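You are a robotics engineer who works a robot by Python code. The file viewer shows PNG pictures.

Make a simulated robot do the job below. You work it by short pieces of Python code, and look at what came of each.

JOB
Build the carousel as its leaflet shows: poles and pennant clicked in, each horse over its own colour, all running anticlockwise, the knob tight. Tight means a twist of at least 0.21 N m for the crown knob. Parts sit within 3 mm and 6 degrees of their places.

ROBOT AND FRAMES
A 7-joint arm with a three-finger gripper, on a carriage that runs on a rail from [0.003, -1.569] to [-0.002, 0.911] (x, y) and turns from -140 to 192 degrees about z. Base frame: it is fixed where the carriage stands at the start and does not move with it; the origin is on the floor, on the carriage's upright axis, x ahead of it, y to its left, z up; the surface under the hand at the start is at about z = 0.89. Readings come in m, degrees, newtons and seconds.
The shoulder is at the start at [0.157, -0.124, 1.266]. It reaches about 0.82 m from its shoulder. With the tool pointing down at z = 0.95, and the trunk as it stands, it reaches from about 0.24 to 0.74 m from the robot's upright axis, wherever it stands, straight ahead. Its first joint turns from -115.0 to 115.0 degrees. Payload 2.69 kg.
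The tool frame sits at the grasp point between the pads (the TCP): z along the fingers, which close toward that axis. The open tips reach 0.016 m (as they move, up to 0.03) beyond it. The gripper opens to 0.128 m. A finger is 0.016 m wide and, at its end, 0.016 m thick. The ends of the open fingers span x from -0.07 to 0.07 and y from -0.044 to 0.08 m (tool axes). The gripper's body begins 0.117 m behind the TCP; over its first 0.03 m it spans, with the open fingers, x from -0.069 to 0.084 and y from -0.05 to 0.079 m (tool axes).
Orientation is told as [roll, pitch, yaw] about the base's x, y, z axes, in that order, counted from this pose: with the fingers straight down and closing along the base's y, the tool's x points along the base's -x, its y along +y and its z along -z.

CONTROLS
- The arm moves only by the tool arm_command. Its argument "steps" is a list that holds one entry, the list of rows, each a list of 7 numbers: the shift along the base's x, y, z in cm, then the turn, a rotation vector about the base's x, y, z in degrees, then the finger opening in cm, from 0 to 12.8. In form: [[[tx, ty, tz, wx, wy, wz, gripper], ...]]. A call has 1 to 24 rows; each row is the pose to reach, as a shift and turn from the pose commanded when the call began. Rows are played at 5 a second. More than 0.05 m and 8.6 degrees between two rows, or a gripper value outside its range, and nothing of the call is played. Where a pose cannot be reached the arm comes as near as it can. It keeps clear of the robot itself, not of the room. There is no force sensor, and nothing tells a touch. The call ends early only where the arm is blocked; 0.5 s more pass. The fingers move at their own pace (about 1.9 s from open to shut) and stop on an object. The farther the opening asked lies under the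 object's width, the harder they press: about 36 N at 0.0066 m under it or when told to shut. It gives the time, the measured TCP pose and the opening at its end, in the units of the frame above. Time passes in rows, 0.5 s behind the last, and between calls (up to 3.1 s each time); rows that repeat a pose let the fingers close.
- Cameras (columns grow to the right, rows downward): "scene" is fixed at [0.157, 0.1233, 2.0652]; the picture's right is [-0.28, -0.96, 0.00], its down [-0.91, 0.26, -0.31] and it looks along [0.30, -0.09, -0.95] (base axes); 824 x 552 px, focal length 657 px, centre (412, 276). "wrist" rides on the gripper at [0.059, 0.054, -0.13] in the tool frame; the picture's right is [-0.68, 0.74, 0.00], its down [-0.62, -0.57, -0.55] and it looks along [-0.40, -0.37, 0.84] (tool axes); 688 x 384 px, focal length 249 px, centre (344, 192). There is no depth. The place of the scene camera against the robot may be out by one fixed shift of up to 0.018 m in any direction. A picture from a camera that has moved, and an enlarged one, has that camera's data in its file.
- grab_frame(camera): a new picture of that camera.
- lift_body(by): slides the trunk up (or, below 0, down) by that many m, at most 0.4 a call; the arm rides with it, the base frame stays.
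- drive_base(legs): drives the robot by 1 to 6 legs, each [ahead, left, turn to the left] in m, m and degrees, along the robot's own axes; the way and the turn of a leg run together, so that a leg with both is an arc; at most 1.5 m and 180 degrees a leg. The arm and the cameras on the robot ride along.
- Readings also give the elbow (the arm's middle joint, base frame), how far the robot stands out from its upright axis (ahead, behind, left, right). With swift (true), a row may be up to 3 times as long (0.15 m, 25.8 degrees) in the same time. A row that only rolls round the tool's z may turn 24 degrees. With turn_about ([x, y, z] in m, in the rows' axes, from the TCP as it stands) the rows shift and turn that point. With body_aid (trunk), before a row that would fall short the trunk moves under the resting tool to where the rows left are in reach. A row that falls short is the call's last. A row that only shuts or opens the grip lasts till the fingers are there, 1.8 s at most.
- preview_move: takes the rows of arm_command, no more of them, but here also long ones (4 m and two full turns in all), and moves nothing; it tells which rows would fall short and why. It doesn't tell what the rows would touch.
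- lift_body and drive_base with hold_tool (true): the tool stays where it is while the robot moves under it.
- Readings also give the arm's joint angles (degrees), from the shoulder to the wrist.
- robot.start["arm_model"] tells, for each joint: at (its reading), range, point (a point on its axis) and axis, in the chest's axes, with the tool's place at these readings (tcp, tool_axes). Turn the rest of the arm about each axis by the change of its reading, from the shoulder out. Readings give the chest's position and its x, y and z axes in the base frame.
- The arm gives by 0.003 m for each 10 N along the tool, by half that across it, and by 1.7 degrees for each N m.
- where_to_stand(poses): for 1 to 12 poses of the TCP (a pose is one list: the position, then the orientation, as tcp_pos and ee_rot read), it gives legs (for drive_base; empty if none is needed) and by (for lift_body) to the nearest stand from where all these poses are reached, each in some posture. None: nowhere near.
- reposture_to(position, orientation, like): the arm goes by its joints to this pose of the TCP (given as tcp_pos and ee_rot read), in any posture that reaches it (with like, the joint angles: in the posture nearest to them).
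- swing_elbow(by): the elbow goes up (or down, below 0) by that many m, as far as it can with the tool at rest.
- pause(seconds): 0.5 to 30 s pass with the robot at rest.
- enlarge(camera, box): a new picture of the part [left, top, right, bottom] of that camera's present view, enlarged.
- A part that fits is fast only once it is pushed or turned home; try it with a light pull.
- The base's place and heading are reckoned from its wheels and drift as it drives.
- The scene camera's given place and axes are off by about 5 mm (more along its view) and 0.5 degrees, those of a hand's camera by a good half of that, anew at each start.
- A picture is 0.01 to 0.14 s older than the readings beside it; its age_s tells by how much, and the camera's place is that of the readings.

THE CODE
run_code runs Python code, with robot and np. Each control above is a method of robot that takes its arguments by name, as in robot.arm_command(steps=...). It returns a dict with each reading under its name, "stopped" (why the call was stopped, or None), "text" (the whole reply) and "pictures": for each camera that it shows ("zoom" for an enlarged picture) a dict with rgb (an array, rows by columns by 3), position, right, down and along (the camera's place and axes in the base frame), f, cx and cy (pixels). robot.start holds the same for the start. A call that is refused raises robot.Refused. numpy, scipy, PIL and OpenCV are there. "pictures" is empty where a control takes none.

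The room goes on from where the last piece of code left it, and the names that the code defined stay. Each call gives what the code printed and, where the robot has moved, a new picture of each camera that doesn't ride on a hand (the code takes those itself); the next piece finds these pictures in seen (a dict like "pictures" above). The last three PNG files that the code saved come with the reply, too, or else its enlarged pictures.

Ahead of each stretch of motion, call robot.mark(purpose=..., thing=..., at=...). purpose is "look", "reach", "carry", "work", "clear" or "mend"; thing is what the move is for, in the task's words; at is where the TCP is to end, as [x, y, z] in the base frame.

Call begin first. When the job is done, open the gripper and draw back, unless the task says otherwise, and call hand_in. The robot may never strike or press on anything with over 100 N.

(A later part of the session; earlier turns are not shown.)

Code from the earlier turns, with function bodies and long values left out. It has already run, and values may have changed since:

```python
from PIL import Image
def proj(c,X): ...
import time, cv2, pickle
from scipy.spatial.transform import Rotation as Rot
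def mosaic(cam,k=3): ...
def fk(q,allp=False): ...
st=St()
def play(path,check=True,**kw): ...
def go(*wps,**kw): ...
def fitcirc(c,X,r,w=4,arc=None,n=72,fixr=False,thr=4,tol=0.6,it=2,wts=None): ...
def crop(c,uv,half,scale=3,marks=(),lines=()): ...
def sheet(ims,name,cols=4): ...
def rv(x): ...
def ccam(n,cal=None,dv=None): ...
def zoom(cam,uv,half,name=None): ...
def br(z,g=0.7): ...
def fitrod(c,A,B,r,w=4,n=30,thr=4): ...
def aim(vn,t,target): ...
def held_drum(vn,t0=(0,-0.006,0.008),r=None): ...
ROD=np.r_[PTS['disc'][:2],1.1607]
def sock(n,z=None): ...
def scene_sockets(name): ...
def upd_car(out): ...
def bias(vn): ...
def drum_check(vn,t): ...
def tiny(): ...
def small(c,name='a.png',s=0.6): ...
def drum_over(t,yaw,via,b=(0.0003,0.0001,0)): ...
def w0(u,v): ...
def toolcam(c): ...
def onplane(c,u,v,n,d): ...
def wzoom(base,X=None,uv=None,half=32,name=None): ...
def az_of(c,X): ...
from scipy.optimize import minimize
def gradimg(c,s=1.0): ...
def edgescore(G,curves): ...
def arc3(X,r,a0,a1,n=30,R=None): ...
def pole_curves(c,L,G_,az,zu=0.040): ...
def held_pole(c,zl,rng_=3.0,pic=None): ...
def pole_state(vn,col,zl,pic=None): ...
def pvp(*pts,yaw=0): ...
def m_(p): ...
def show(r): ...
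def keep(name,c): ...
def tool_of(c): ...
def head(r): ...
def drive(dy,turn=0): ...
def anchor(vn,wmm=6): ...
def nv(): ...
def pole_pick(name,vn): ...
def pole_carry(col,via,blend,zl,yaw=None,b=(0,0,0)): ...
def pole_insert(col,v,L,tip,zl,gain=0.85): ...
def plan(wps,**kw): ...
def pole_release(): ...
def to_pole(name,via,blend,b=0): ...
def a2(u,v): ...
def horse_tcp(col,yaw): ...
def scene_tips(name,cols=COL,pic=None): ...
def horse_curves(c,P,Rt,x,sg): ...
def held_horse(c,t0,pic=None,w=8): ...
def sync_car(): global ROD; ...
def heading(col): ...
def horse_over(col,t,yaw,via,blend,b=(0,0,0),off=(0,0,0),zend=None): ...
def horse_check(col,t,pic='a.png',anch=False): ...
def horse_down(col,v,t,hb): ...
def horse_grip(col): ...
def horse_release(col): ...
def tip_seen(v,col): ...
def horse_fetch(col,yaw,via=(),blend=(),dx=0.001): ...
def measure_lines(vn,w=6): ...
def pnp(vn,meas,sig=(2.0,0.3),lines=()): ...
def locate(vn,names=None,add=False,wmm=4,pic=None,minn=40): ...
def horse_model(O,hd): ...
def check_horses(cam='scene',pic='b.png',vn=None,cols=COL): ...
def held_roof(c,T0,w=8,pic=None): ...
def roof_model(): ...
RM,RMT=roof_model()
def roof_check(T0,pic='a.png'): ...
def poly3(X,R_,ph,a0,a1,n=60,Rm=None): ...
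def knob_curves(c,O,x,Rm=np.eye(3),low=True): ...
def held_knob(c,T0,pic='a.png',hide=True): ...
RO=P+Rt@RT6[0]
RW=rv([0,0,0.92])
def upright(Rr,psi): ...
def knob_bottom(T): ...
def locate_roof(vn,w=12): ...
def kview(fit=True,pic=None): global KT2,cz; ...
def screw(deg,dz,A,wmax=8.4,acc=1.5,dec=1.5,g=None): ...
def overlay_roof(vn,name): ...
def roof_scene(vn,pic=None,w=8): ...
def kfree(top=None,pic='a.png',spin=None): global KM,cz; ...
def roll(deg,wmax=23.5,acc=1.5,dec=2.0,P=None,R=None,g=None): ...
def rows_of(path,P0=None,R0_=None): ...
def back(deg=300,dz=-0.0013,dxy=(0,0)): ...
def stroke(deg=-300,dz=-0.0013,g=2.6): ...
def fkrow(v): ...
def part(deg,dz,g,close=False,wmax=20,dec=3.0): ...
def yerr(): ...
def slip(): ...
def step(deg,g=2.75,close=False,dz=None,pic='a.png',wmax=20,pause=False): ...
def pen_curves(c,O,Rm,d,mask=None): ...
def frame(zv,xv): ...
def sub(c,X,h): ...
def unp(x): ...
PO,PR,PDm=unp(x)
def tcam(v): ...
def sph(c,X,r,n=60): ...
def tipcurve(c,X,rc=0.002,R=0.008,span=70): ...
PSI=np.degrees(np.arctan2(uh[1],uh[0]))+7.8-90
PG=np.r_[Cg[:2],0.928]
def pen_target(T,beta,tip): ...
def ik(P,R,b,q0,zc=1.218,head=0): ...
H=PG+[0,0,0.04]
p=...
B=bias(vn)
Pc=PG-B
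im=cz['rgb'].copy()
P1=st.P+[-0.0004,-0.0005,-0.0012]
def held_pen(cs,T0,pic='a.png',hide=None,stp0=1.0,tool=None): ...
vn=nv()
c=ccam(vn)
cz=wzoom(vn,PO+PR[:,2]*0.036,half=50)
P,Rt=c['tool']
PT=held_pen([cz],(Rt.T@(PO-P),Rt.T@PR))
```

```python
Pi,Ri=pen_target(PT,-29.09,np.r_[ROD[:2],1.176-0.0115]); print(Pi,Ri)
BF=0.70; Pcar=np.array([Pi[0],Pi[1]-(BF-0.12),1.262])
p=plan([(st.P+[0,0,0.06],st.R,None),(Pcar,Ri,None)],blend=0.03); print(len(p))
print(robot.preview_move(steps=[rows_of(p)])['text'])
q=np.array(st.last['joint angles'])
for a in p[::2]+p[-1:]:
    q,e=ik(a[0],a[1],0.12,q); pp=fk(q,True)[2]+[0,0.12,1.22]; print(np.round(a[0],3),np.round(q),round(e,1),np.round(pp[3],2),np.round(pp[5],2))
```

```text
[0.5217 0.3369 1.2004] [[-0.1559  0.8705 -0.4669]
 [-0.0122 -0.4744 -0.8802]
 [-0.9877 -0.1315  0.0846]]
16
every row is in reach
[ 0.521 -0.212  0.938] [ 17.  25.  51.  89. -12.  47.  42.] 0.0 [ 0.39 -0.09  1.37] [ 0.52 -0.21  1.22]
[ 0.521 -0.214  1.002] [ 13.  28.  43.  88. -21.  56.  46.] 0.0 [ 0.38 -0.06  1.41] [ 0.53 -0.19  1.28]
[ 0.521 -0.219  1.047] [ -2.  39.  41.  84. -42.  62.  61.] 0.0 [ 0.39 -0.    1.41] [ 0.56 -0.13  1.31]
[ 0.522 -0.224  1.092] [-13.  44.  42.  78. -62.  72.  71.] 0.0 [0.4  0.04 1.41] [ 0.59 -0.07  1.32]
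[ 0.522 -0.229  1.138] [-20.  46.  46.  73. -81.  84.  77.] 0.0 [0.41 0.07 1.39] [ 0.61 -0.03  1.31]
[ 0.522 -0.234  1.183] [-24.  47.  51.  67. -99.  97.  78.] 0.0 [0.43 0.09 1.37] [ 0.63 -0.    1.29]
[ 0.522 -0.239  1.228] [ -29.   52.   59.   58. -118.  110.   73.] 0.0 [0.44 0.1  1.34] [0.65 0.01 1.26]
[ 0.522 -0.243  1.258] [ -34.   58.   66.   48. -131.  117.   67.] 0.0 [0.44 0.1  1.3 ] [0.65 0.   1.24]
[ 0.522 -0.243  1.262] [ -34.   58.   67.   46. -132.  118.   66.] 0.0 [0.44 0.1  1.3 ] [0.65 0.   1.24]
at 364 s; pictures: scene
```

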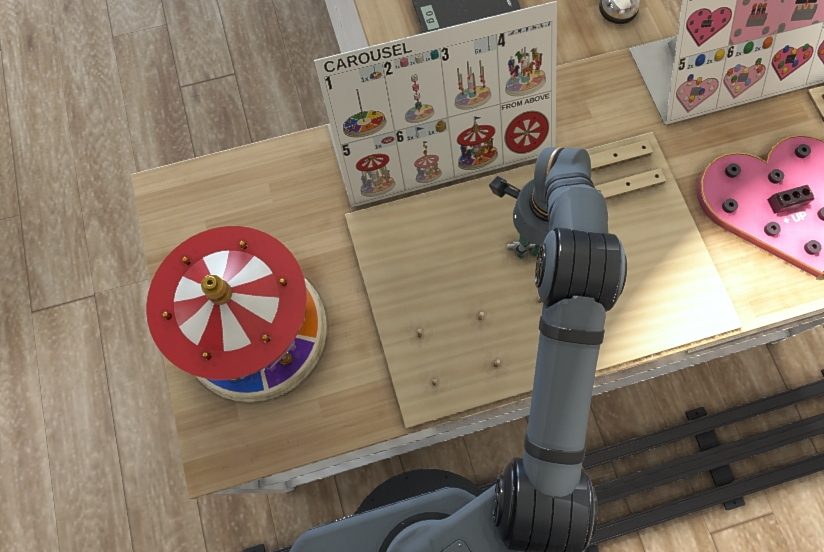

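```python
Pcar[2]=1.285
p=plan([(st.P+[0,0,0.06],st.R,None),(Pcar,Ri,None)],blend=0.03); print(len(p))
robot.mark(purpose='carry',thing='pennant',at=[float(x) for x in np.round(Pi,4)])
r=play(p); print(r['elbow'],r['stands out'])
pp=fk(r['joint angles'],True)[2]+r['chest position']; print(np.round(pp,3))
vn=nv(); c=keep(vn,mosaic('wrist',3)); c['sig']=[4,4,4,.5,.5,.5]; c=ccam(vn); P,Rt=c['tool']; cz=wzoom(vn,P+Rt@(PT[0]+PT[1][:,2]*0.036),half=50)
PT2=held_pen([cz],PT); small(c,'b.png') if False else Image.fromarray(c['rgb'][::2,::2]).save('b.png')
```

```text
16
t 367.4 tcp [ 0.5222 -0.2436  1.2856] w 0.0172 err mm [ 0.4 -0.5  0.6] deg [-0.21 -0.62 -0.11] q [25.1, -18.9, 51.1, 75.3, -136.7, 142.6, 64.2] chest [-0.0009, 0.1193, 1.2188] 
[0.4482, 0.0275, 1.3741] [0.708, 0.219, 1.002, 1.899]
[[ 0.059  0.119  1.119]
 [ 0.201  0.053  1.199]
 [ 0.201  0.053  1.219]
 [ 0.445  0.026  1.372]
 [ 0.526  0.017  1.356]
 [ 0.653  0.004  1.262]
 [ 0.62  -0.058  1.268]]
change [-0.06 -0.12  0.07  4.44 -0.53 -1.69] tip in tool [36.8  10.22 22.57] score 3.75 lean in map [ 1.12  0.46 57.28] flag az -33.68
at 367 s; pictures: scene, a.png, b.png
```

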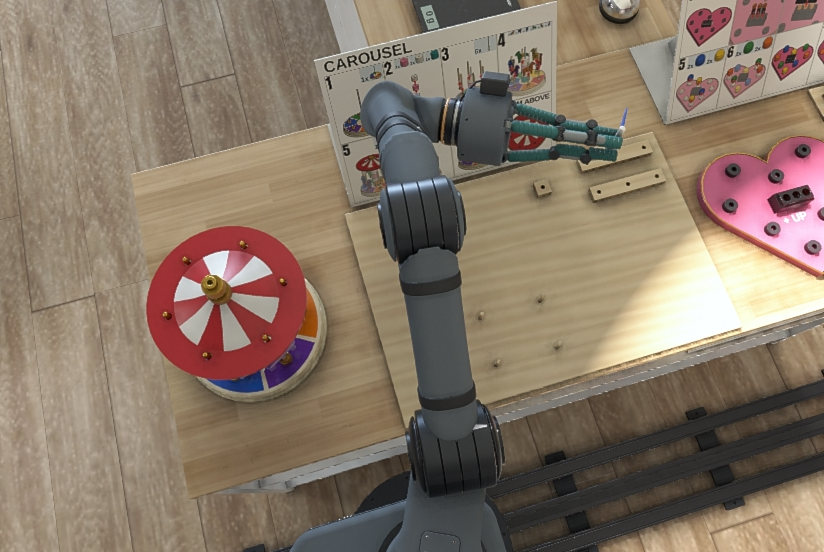

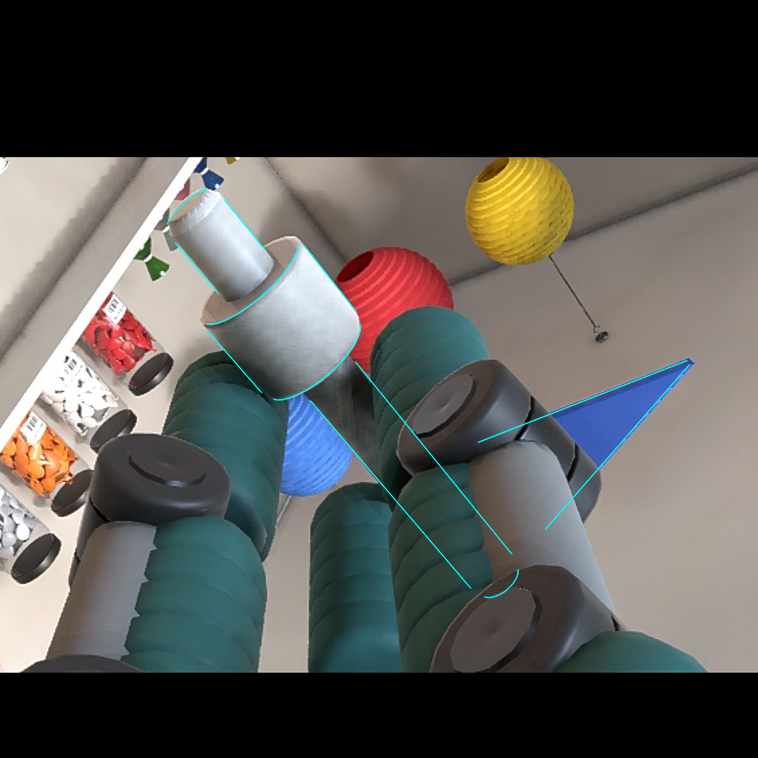

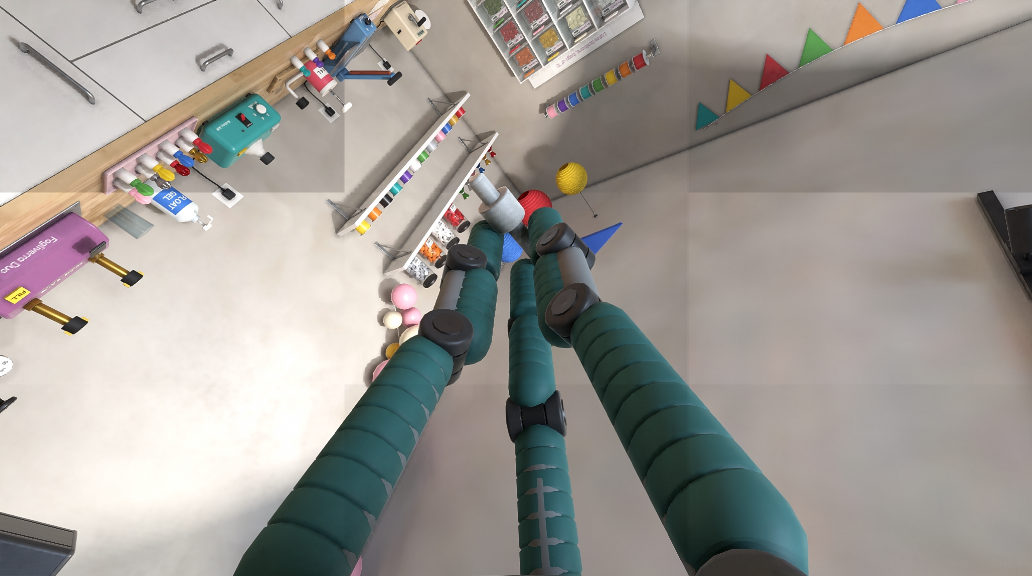

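```python
dy=Pi[1]-st.P[1]; print(dy)
robot.mark(purpose='carry',thing='pennant',at=[float(x) for x in np.round(Pi,4)])
r=drive(dy); print(st.P)
vn=nv(); c=keep(vn,mosaic('wrist',3)); c['free']=False; c['sig']=[8,8,5,.5,.5,.6]; c=ccam(vn); im=c['rgb'].copy()
X=RO+RM@RW.T; ok=(X-c['position'])@c['along']>0.02
for u in proj(c,X[ok]):
    if abs(u).max()<5000: cv2.circle(im,(int(u[0]),int(u[1])),2,(0,255,255),-1)
Image.fromarray(im[:700,:1400]).save('a.png')
z=zoom('scene',(195,275),46,'Sq'); Image.fromarray(z['rgb']).save('b.png')
```

```text
0.58
t 371.1 tcp [0.52   0.3335 1.2846] w 0.0172 err mm [-1.   0.1  1.3] deg [-0.18 -0.61 -0.16] q [25.1, -19.0, 51.1, 75.3, -136.6, 142.5, 64.2] chest [-0.0009, 0.6982, 1.2171] 
base [-0.0033, 0.7015, -0.5] chest heading -0.527
[0.521  0.3334 1.2833]
at 371 s; pictures: scene, a.png, b.png
```

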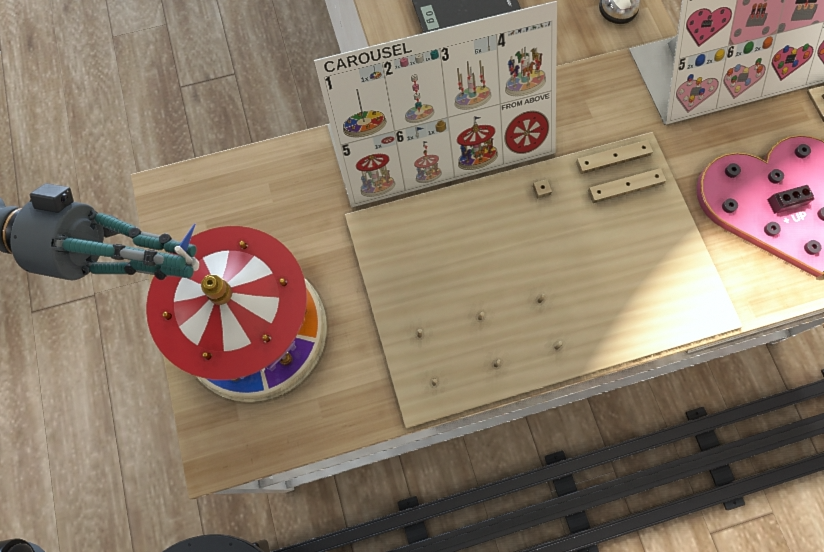

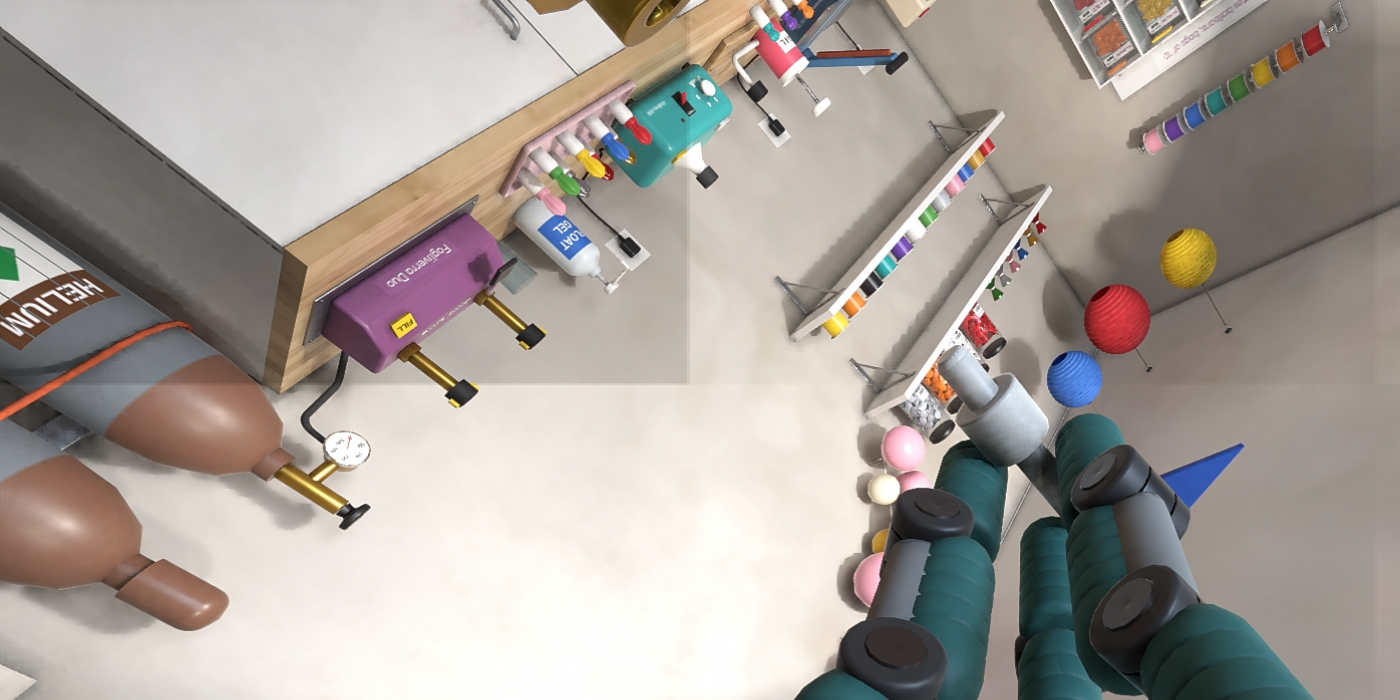

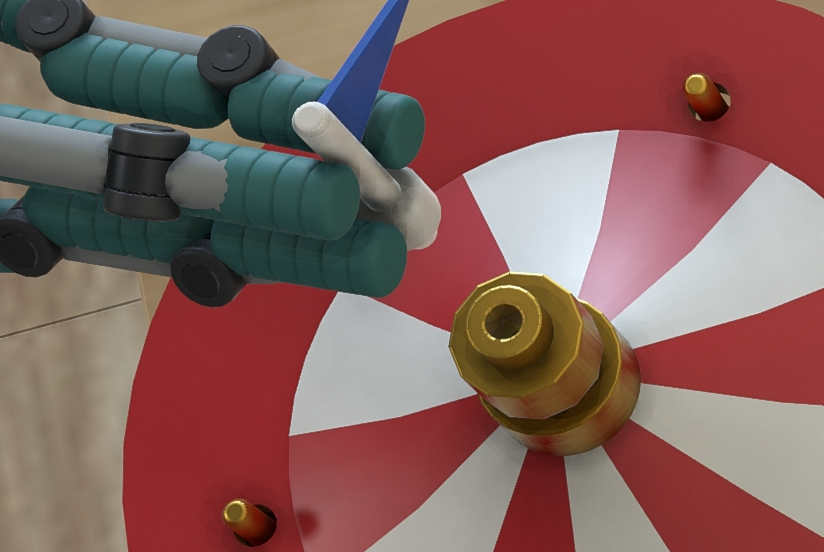

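```python
zoom('scene',(213,284),18,'Skn'); ck=ccam('Skn')
f1=fitcirc(ck,np.r_[ROD[:2],1.1762],0.0089,w=8); f2=fitcirc(ck,np.r_[f1['X'][:2],1.1762],0.0042,w=6); print(f1['X'],f1['r'],f2['X'],f2['r'])
Image.fromarray(crop(ck,f1['uv'],170,2,marks=[f1['pts'],f2['pts']])).save('b.png')
def pen_scene(vn,O,Rm,half=34,pic='a.png',fixz=True):
    zoom('scene',proj(ccam('S1'),O+Rm@[0.008,0,0.04])/3,half,vn); c=ccam(vn); mid=np.array([0,0,0.04]); x=np.zeros(5)
    def pose(x):
        R2=rv(x[2:])@Rm; return O+Rm@mid+np.r_[x[:2],0]/1000-R2@mid,R2
    best=None; G=gradimg(c,4)
    for dx in np.arange(-8,8.1,1):
        for dy in np.arange(-8,8.1,1):
            s=edgescore(G,pen_curves(c,*pose(np.array([dx,dy,0,0,0])),PDm))
            if best is None or s>best[0]: best=(s,dx,dy)
    x[:2]=best[1:]
    for s,st_ in((3,1.0),(1.5,0.4),(1,0.2)):
        G=gradimg(c,s); o=minimize(lambda x:-edgescore(G,pen_curves(c,*pose(x),PDm))+2e-3*(x[2:]**2).sum(),x,method='Nelder-Mead',options=dict(initial_simplex=x+np.r_[np.zeros((1,5)),np.diag([1,1,1.5,1.5,3])*st_],maxfev=900,xatol=0.01,fatol=1e-4)); x=o.x
    O2,R2=pose(x); print('scene fit',np.round(x,2),'tip',np.round(O2,4),'lean',np.round(np.degrees(R2[:2,2]),2),'flag az',round(np.degrees(np.arctan2(R2[1,0],R2[0,0])),2),'score',round(-o.fun,2))
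    if pic: Image.fromarray(crop(c,proj(c,O2+R2@[0.008,0,0.04]),230,1.7,lines=pen_curves(c,O2,R2,PDm))).save(pic)
    return O2,R2
P,Rt=ccam(vn)['tool']; print(P+Rt@PT2[0]); O2,R2=pen_scene('Spn',P+Rt@PT2[0],Rt@PT2[1])
```

```text
[0.5147 0.3116 1.1762] 0.008907876780156122 [0.5147 0.3116 1.1762] 0.004381564240404677
[0.5131 0.3095 1.2491]
scene fit [-2.84 -0.47 -0.02 -0.16 -0.11] tip [0.5104 0.3091 1.2491] lean [0.92 0.5 ] flag az -34.07 score 4.32
at 371 s; pictures: b.png, a.png
```

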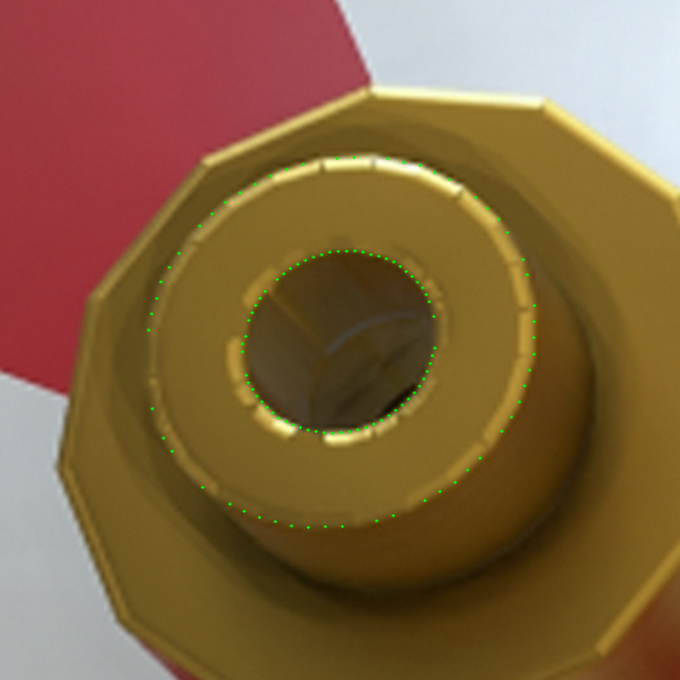

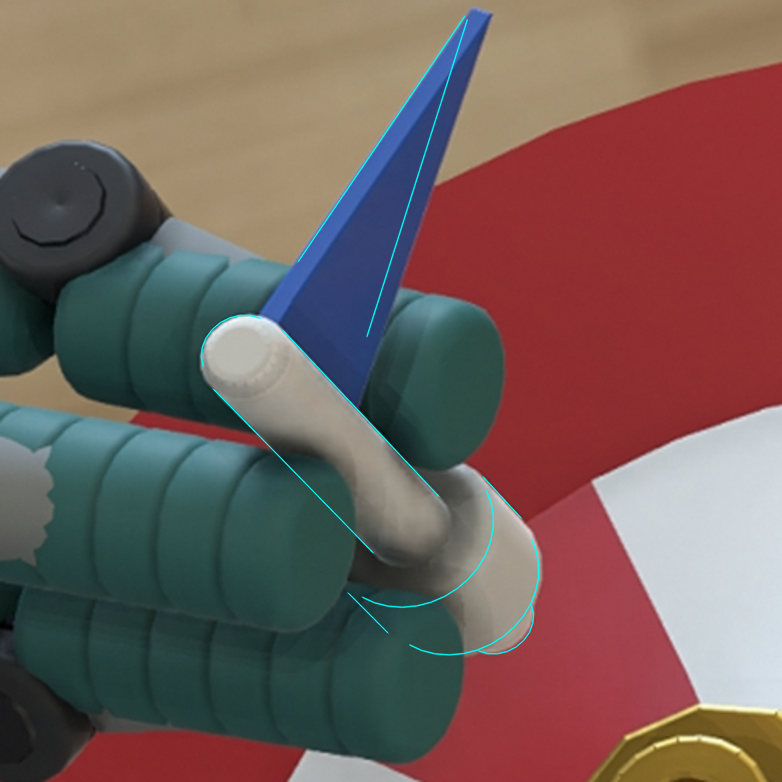

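```python
HOLE=np.r_[f2['X'][:2],1.1762]
R2=R2@rv([0,0,-1.6])
def move_pen(O,Rm,tip,Rt_=None):
    Q=np.eye(3) if Rt_ is None else Rt_@Rm.T
    return np.array(tip)+Q@(st.P-O), Q@st.R
Pc,Rc=move_pen(O2,R2,HOLE+[0,0,0.011],rv([0,0,-29.09])); print(Pc)
PTs=PT2
robot.mark(purpose='carry',thing='pennant',at=[float(x) for x in np.round(Pc-[0,0,0.022],4)])
go((Pc+[0,0,0.015],Rc,None),(Pc,Rc,None),vmax=0.02,wmax=3,blend=0.01)
vn=nv(); c=keep(vn,mosaic('wrist',3)); c['free']=False; c['sig']=[8,8,5,.5,.5,.6]; c=ccam(vn); P,Rt=c['tool']
cz=wzoom(vn,HOLE+[0,0,0.008],half=70); Image.fromarray(cv2.resize(cz['rgb'],None,fx=1.8,fy=1.8,interpolation=cv2.INTER_CUBIC)).save('b.png')
O3,R3=pen_scene('Spn',HOLE+[0,0,0.011],rv([0,0,-27.5]))
```

```text
[0.522  0.3367 1.2218]
t 372.7 tcp [0.5201 0.3373 1.2234] w 0.0172 err mm [-1.8  0.6  1.6] deg [ 0.08 -0.54 -0.18] q [32.1, -30.1, 54.2, 84.8, -126.9, 133.4, 84.2] chest [-0.0013, 0.6981, 1.2171] 
scene fit [-0.27  0.82  0.07  0.24  0.17] tip [0.5142 0.3125 1.1872] lean [ 0.24 -0.07] flag az -27.33 score 4.41
at 373 s; pictures: scene, b.png, a.png
```

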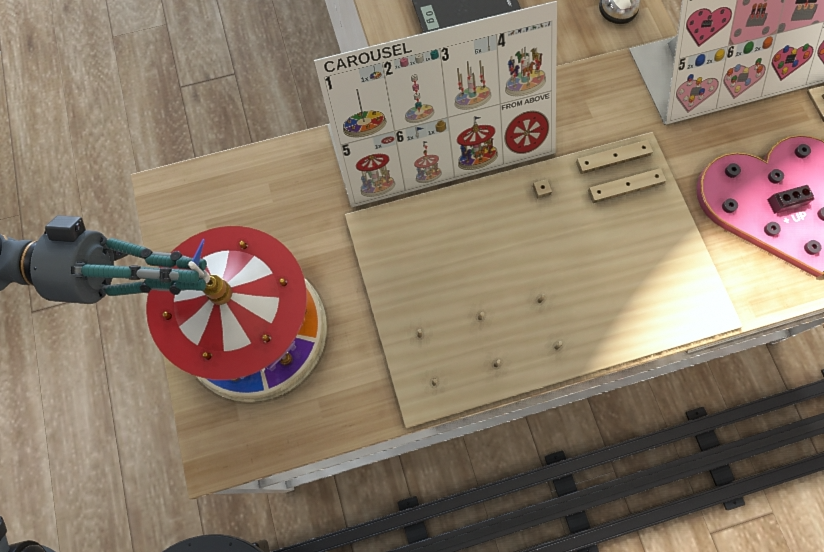

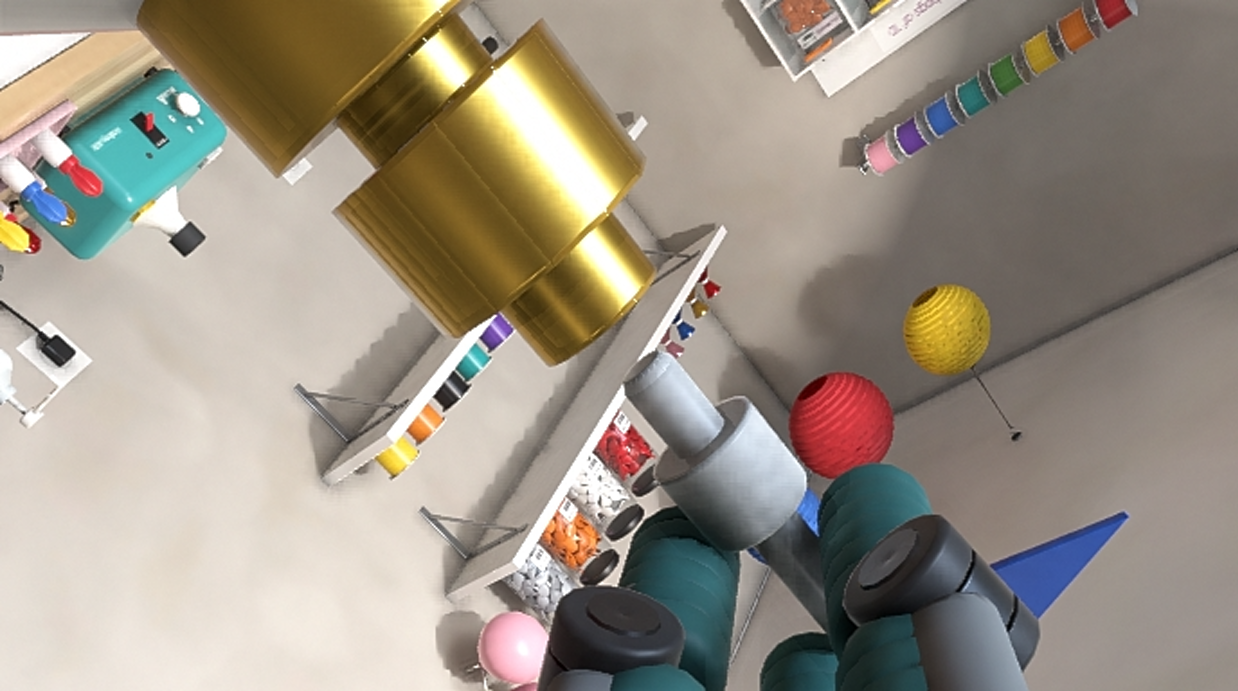

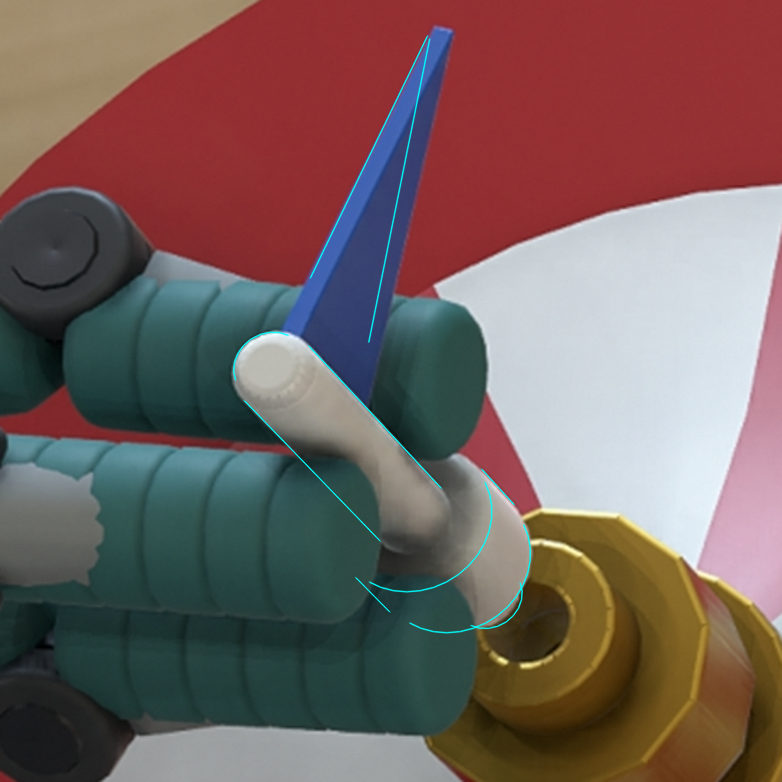

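```python
def boss_curves(c,O,r=0.0089):
    cp=c['position']-O; az=np.arctan2(cp[1],cp[0]); D=np.hypot(cp[0],cp[1]); h=np.arccos(r/D); C=[]
    for s in(1,-1):
        C.append(O+np.array([[r*np.cos(az+s*h),r*np.sin(az+s*h),z] for z in np.linspace(-0.001,-0.007,14)]))
    C.append(arc3(O-[0,0,0.0002],r-0.0002,np.degrees(az)-75,np.degrees(az)+75,30,np.eye(3)))
    return [proj(c,a) for a in C]
def pen_both(vn,Tg,pic='a.png',scene='Spn'):
    """relative pose of the pennant to the knob's hole from the wrist and the scene view"""
    c=ccam(vn); P,Rt=c['tool']; Opt=P+Rt@Tg[0]
    cz=wzoom(vn,Opt+[0,0,0.002],half=40); ray_=HOLE-cz['position']; ray_/=np.linalg.norm(ray_); a=np.cross(ray_,[0,0,1.]); a/=np.linalg.norm(a); b=np.cross(a,ray_)
    G=gradimg(cz,3); best=max(((edgescore(G,boss_curves(cz,HOLE+(i*a+j*b)/1000)),i,j) for i in np.arange(-7,7.1,0.5) for j in np.arange(-7,7.1,0.5))); x=np.array(best[1:])
    G=gradimg(cz,1.2); x=minimize(lambda x:-edgescore(G,boss_curves(cz,HOLE+(x[0]*a+x[1]*b)/1000)),x,method='Nelder-Mead',options=dict(initial_simplex=x+np.array([[0,0],[.3,0],[0,.3]]))).x
    sh=-(x[0]*a+x[1]*b)/1000; cz=dict(cz); cz['position']=cz['position']+sh; print('camera shift',np.round(sh*1000,2))
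    cs=ccam(scene); O=Opt+sh; Rm=Rt@Tg[1]; mid=np.array([0,0,0.02]); y=np.zeros(7)
    def pose(y):
        R2=rv(y[3:6])@Rm; return O+Rm@mid+y[:3]/1000+ray_*y[6]/1000-R2@mid,R2
    def camz(y):
        o=dict(cz); o['position']=cz['position']+ray_*y[6]/1000; return o
    G=gradimg(cs,3); y[6]=max(((edgescore(G,pen_curves(cs,*pose(np.r_[np.zeros(6),k]),PDm)[:-2]),k) for k in np.arange(-8,8.1,0.25)))[1]
    for s,st_ in((3,0.7),(1.5,0.3),(1,0.15)):
        G1=gradimg(cz,s); G2=gradimg(cs,s)
        o=minimize(lambda y:-edgescore(G1,pen_curves(camz(y),*pose(y),PDm)[:-2])-edgescore(G2,pen_curves(cs,*pose(y),PDm)[:-2])+2e-3*(y[:6]**2).sum(),y,method='Nelder-Mead',options=dict(initial_simplex=y+np.r_[np.zeros((1,7)),np.diag([1,1,1,1.5,1.5,1,1])*st_],maxfev=1200,xatol=0.01,fatol=1e-4)); y=o.x
    O2,R2=pose(y); print('y',np.round(y,2),'tip-hole mm',np.round((O2-HOLE)*1000,2),'lean',np.round(np.degrees(R2[:2,2]),2),'score',round(-o.fun,2))
    Pt=P+sh+ray_*y[6]/1000; print('tool true-cmd',np.round((Pt-st.P)*1000,2),np.round(Rot.from_matrix(Rt@st.R.T).as_rotvec(degrees=True),2),'tip in tool',np.round(Rt.T@(O2-Pt)*1000,2))
    if pic: sheet([crop(camz(y),proj(camz(y),O2),190,2,lines=pen_curves(camz(y),O2,R2,PDm)[:-2]+boss_curves(camz(y),HOLE)),crop(cs,proj(cs,O2+R2@[0,0,0.03]),120,760/240,lines=pen_curves(cs,O2,R2,PDm)[:-2]+[proj(cs,arc3(HOLE,r,0,360,40,np.eye(3))) for r in(0.0044,0.0089)])],pic,2)
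    return O2,R2,(Rt.T@(O2-Pt),Rt.T@R2)
O4,R4,PT3=pen_both(vn,PT2)
cq=wzoom(vn,np.r_[HOLE[:2],1.144],half=32,name='Wseat'); Image.fromarray(cv2.resize(cq['rgb'],None,fx=1.6,fy=1.6,interpolation=cv2.INTER_CUBIC)).save('b.png')
```

```text
camera shift [-0.97  0.02 -3.57]
y [-0.07  0.07 -0.07 -0.13 -0.04  0.32 -0.65] tip-hole mm [1.18 1.73 7.34] lean [ 0.14 -0.09] score 7.72
tool true-cmd [-2.33  1.98 -1.95] [ 0.11 -0.62 -0.19] tip in tool [36.88 10.17 22.56]
at 373 s; pictures: a.png, b.png
```

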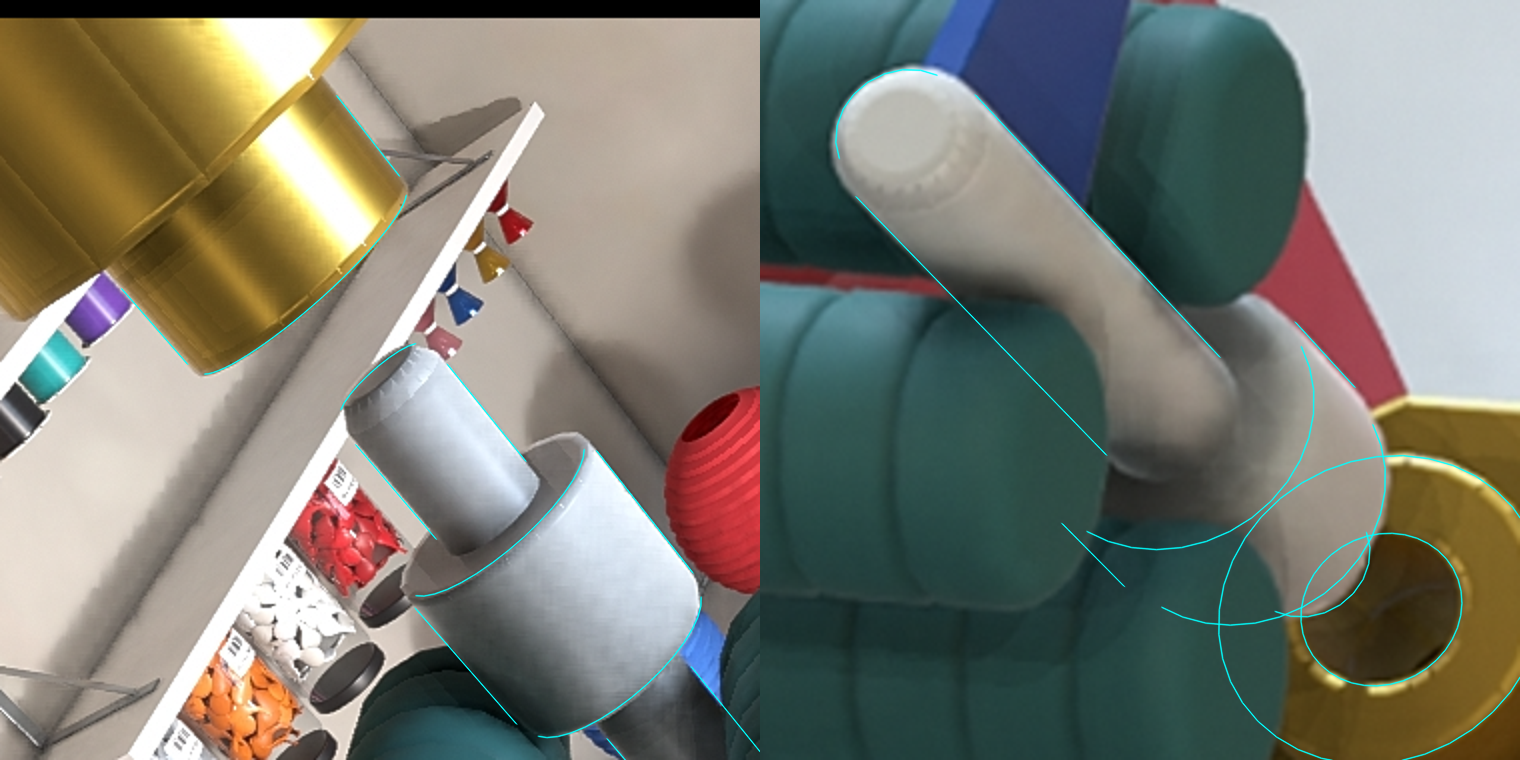

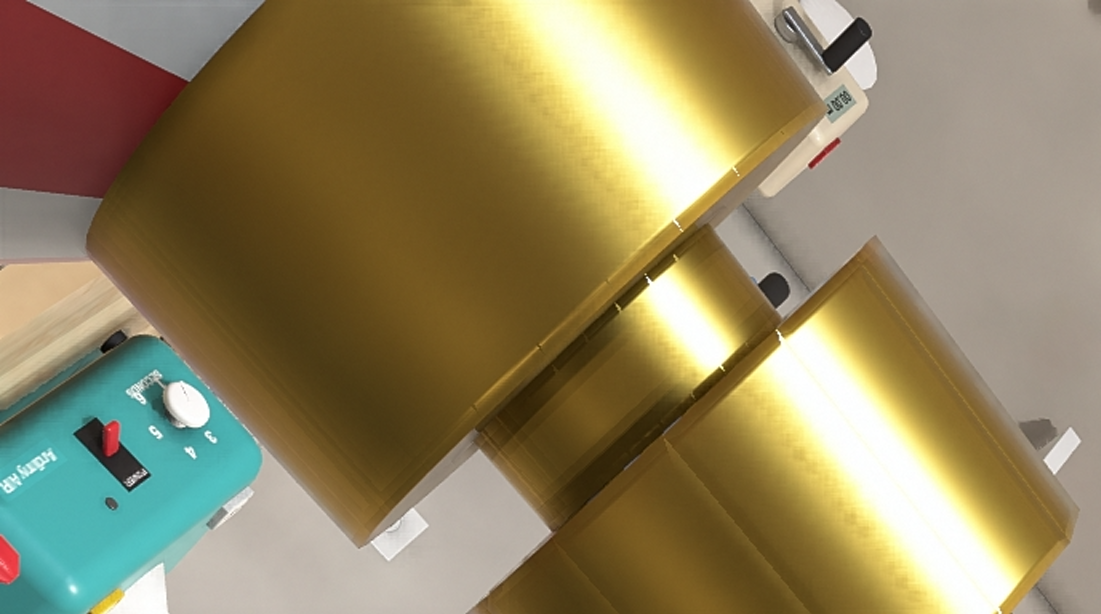

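```python
c=ccam(vn); print('camera rel axis',np.round(c['position']-np.r_[HOLE[:2],0],3))
Pc=st.P+(HOLE+[0,0,0.002]-O4)
go((Pc,None,None),vmax=0.004,acc=1,dec=1.5)
def pview(Tg,pic='a.png'):
    global vn
    vn=nv(); c=keep(vn,mosaic('wrist',3)); c['free']=False; P,Rt=ccam(vn)['tool']
    zoom('scene',proj(ccam('S1'),P+Rt@Tg[0]+[0,0,0.025])/3,30,'Spn'); return pen_both(vn,Tg,pic=pic)
O4,R4,PT4=pview(PT3)
```

```text
camera rel axis [0.096 0.126 1.151]
t 373.5 tcp [0.5194 0.3357 1.2169] w 0.0172 err mm [-1.3  0.7  0.5] deg [ 0.05 -0.55 -0.28] q [32.5, -30.4, 54.9, 84.9, -126.5, 132.9, 85.3] chest [-0.0011, 0.698, 1.2171] 
camera shift [-1.34  0.3  -2.87]
y [-0.02 -0.05  0.15 -0.05  0.17  0.32 -0.19] tip-hole mm [-0.55 -0.6   2.36] lean [ 0.3  -0.01] score 7.5
tool true-cmd [-2.76  1.47 -1.76] [ 0.07 -0.62 -0.3 ] tip in tool [36.74 10.11 22.66]
at 374 s; pictures: scene, a.png
```

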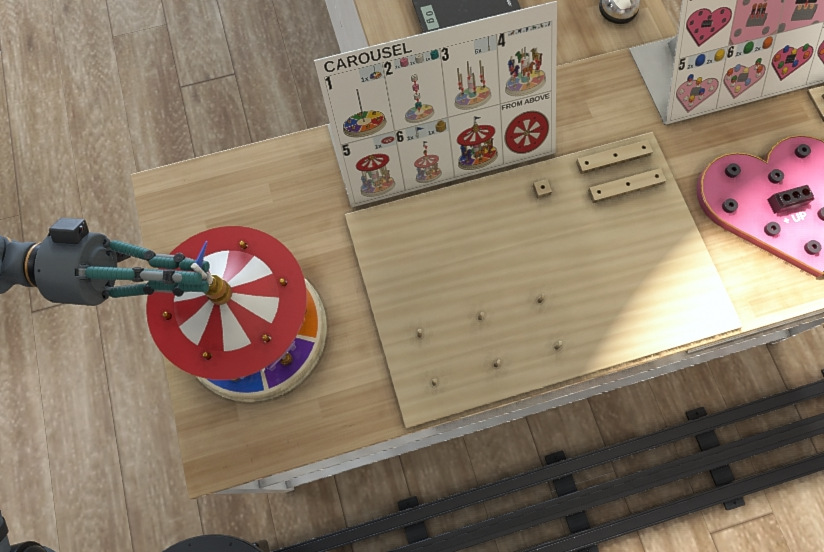

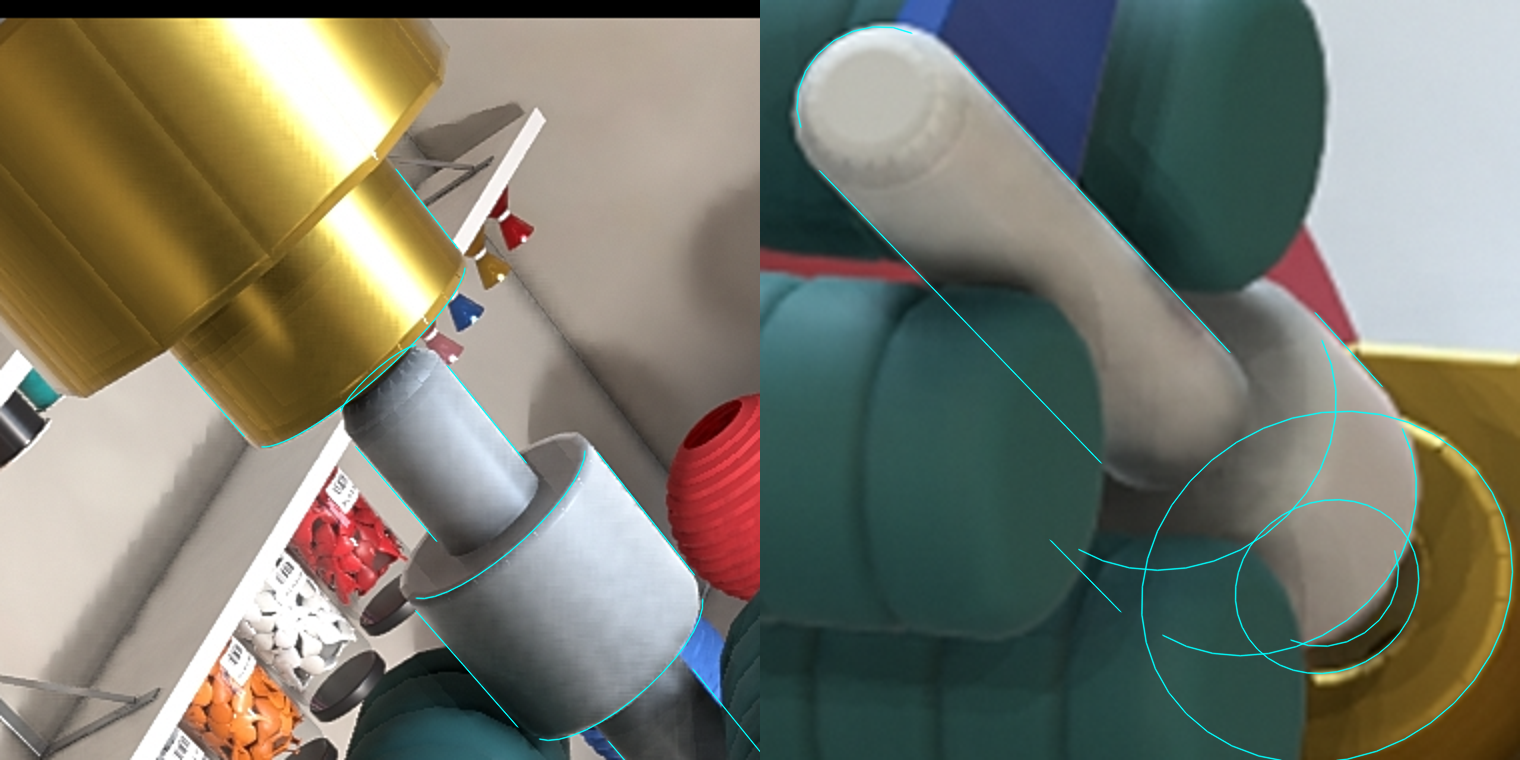

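```python
P0_=st.P.copy(); dxy=(HOLE-O4)*[1,1,0]*0.9
play([(P0_+dxy+[0,0,-0.0005],st.R,st.g),(P0_+dxy+[0,0,-0.002],st.R,st.g),(P0_+dxy+[0,0,-0.0042],st.R,st.g),(P0_+dxy+[0,0,-0.0065],st.R,st.g),(P0_+dxy+[0,0,-0.0075],st.R,st.g)])
O4,R4,PT5=pview(PT4)
```

```text
t 374.8 tcp [0.5185 0.3363 1.211 ] w 0.0172 err mm [-2.7  0.8  2.1] deg [ 0.   -0.55 -0.18] q [32.5, -30.5, 56.0, 84.6, -126.1, 132.8, 86.3] chest [-0.0011, 0.6981, 1.2171] 
camera shift [-0.34 -0.93 -3.9 ]
y [-0.1  -0.06  0.   -0.09  0.04  0.49 -1.1 ] tip-hole mm [ 0.14 -0.27 -5.21] lean [0.36 0.14] score 7.34
tool true-cmd [-2.48  1.39 -1.86] [ 0.01 -0.6  -0.19] tip in tool [36.75 10.04 22.79]
at 375 s; pictures: scene, a.png
```

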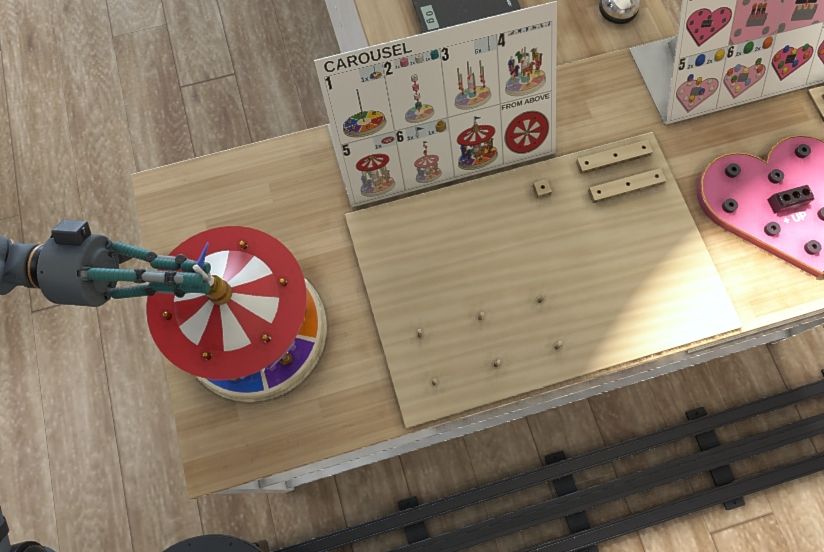

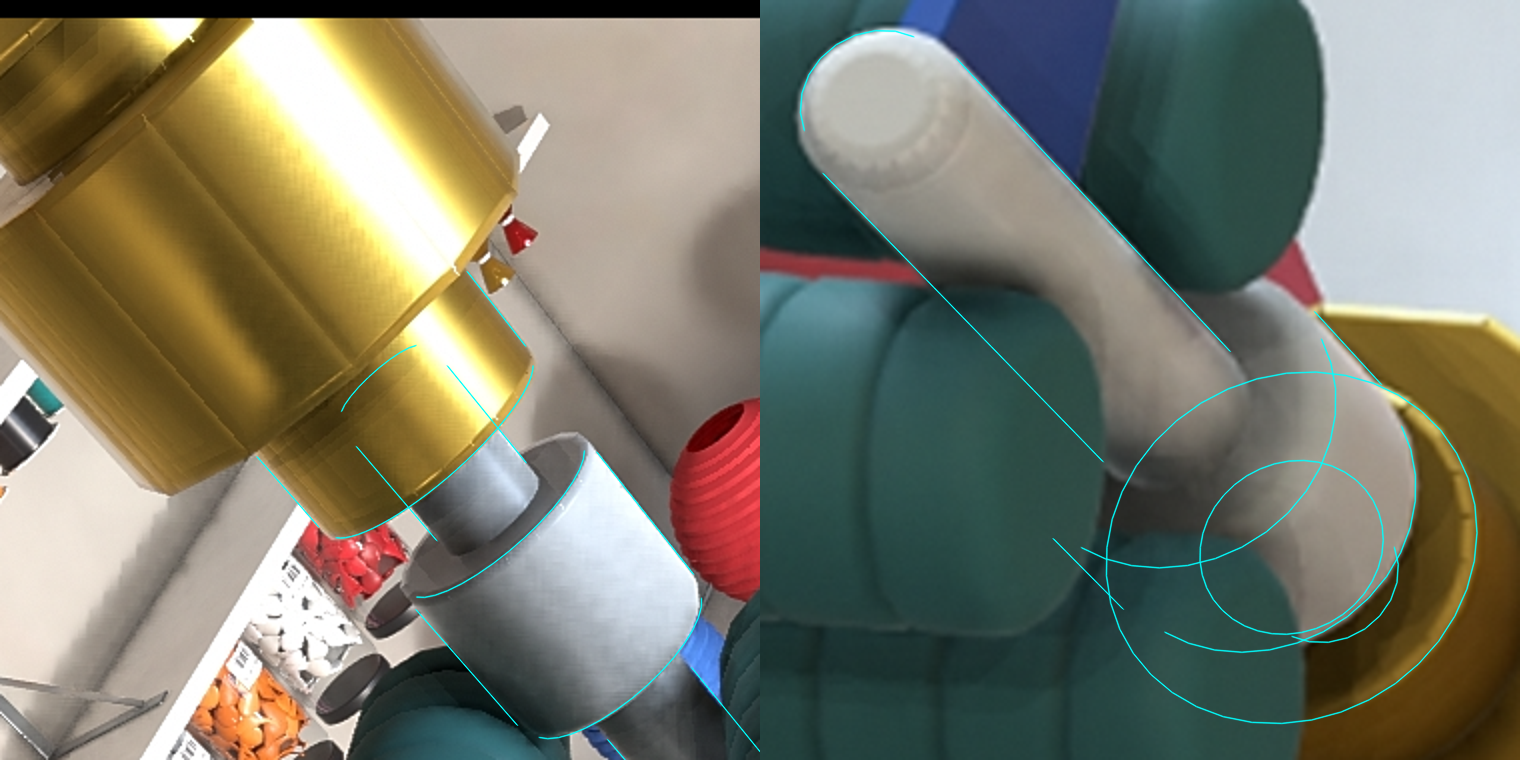

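```python
ZSEAT=st.P[2]-(O4[2]-HOLE[2]+0.0113); Pc=np.r_[st.P[:2]+[-0.0001,0.0001],ZSEAT-0.0035]
robot.mark(purpose='work',thing='pennant',at=[float(x) for x in np.round(Pc,4)])
go((Pc,None,None),vmax=0.0022,acc=1,dec=1.5)
O4,R4,PT6=pview(PT5)
```

```text
t 376.3 tcp [0.5185 0.3357 1.2058] w 0.0172 err mm [-2.6  0.1  6.5] deg [-0.6  -0.46 -0.13] q [32.5, -30.5, 57.3, 84.4, -126.5, 133.0, 87.4] chest [-0.0039, 0.6991, 1.219] 
camera shift [ 0.57 -2.02 -4.31]
y [ 0.33  0.58 -0.69  2.41 -3.66  0.75 -7.56] tip-hole mm [  7.38   4.08 -14.07] lean [-3.2  -1.68] score 6.25
tool true-cmd [ 3.21  4.61 -0.75] [-0.59 -0.51  0.01] tip in tool [37.14 11.06 20.83]
at 376 s; pictures: scene, a.png
```

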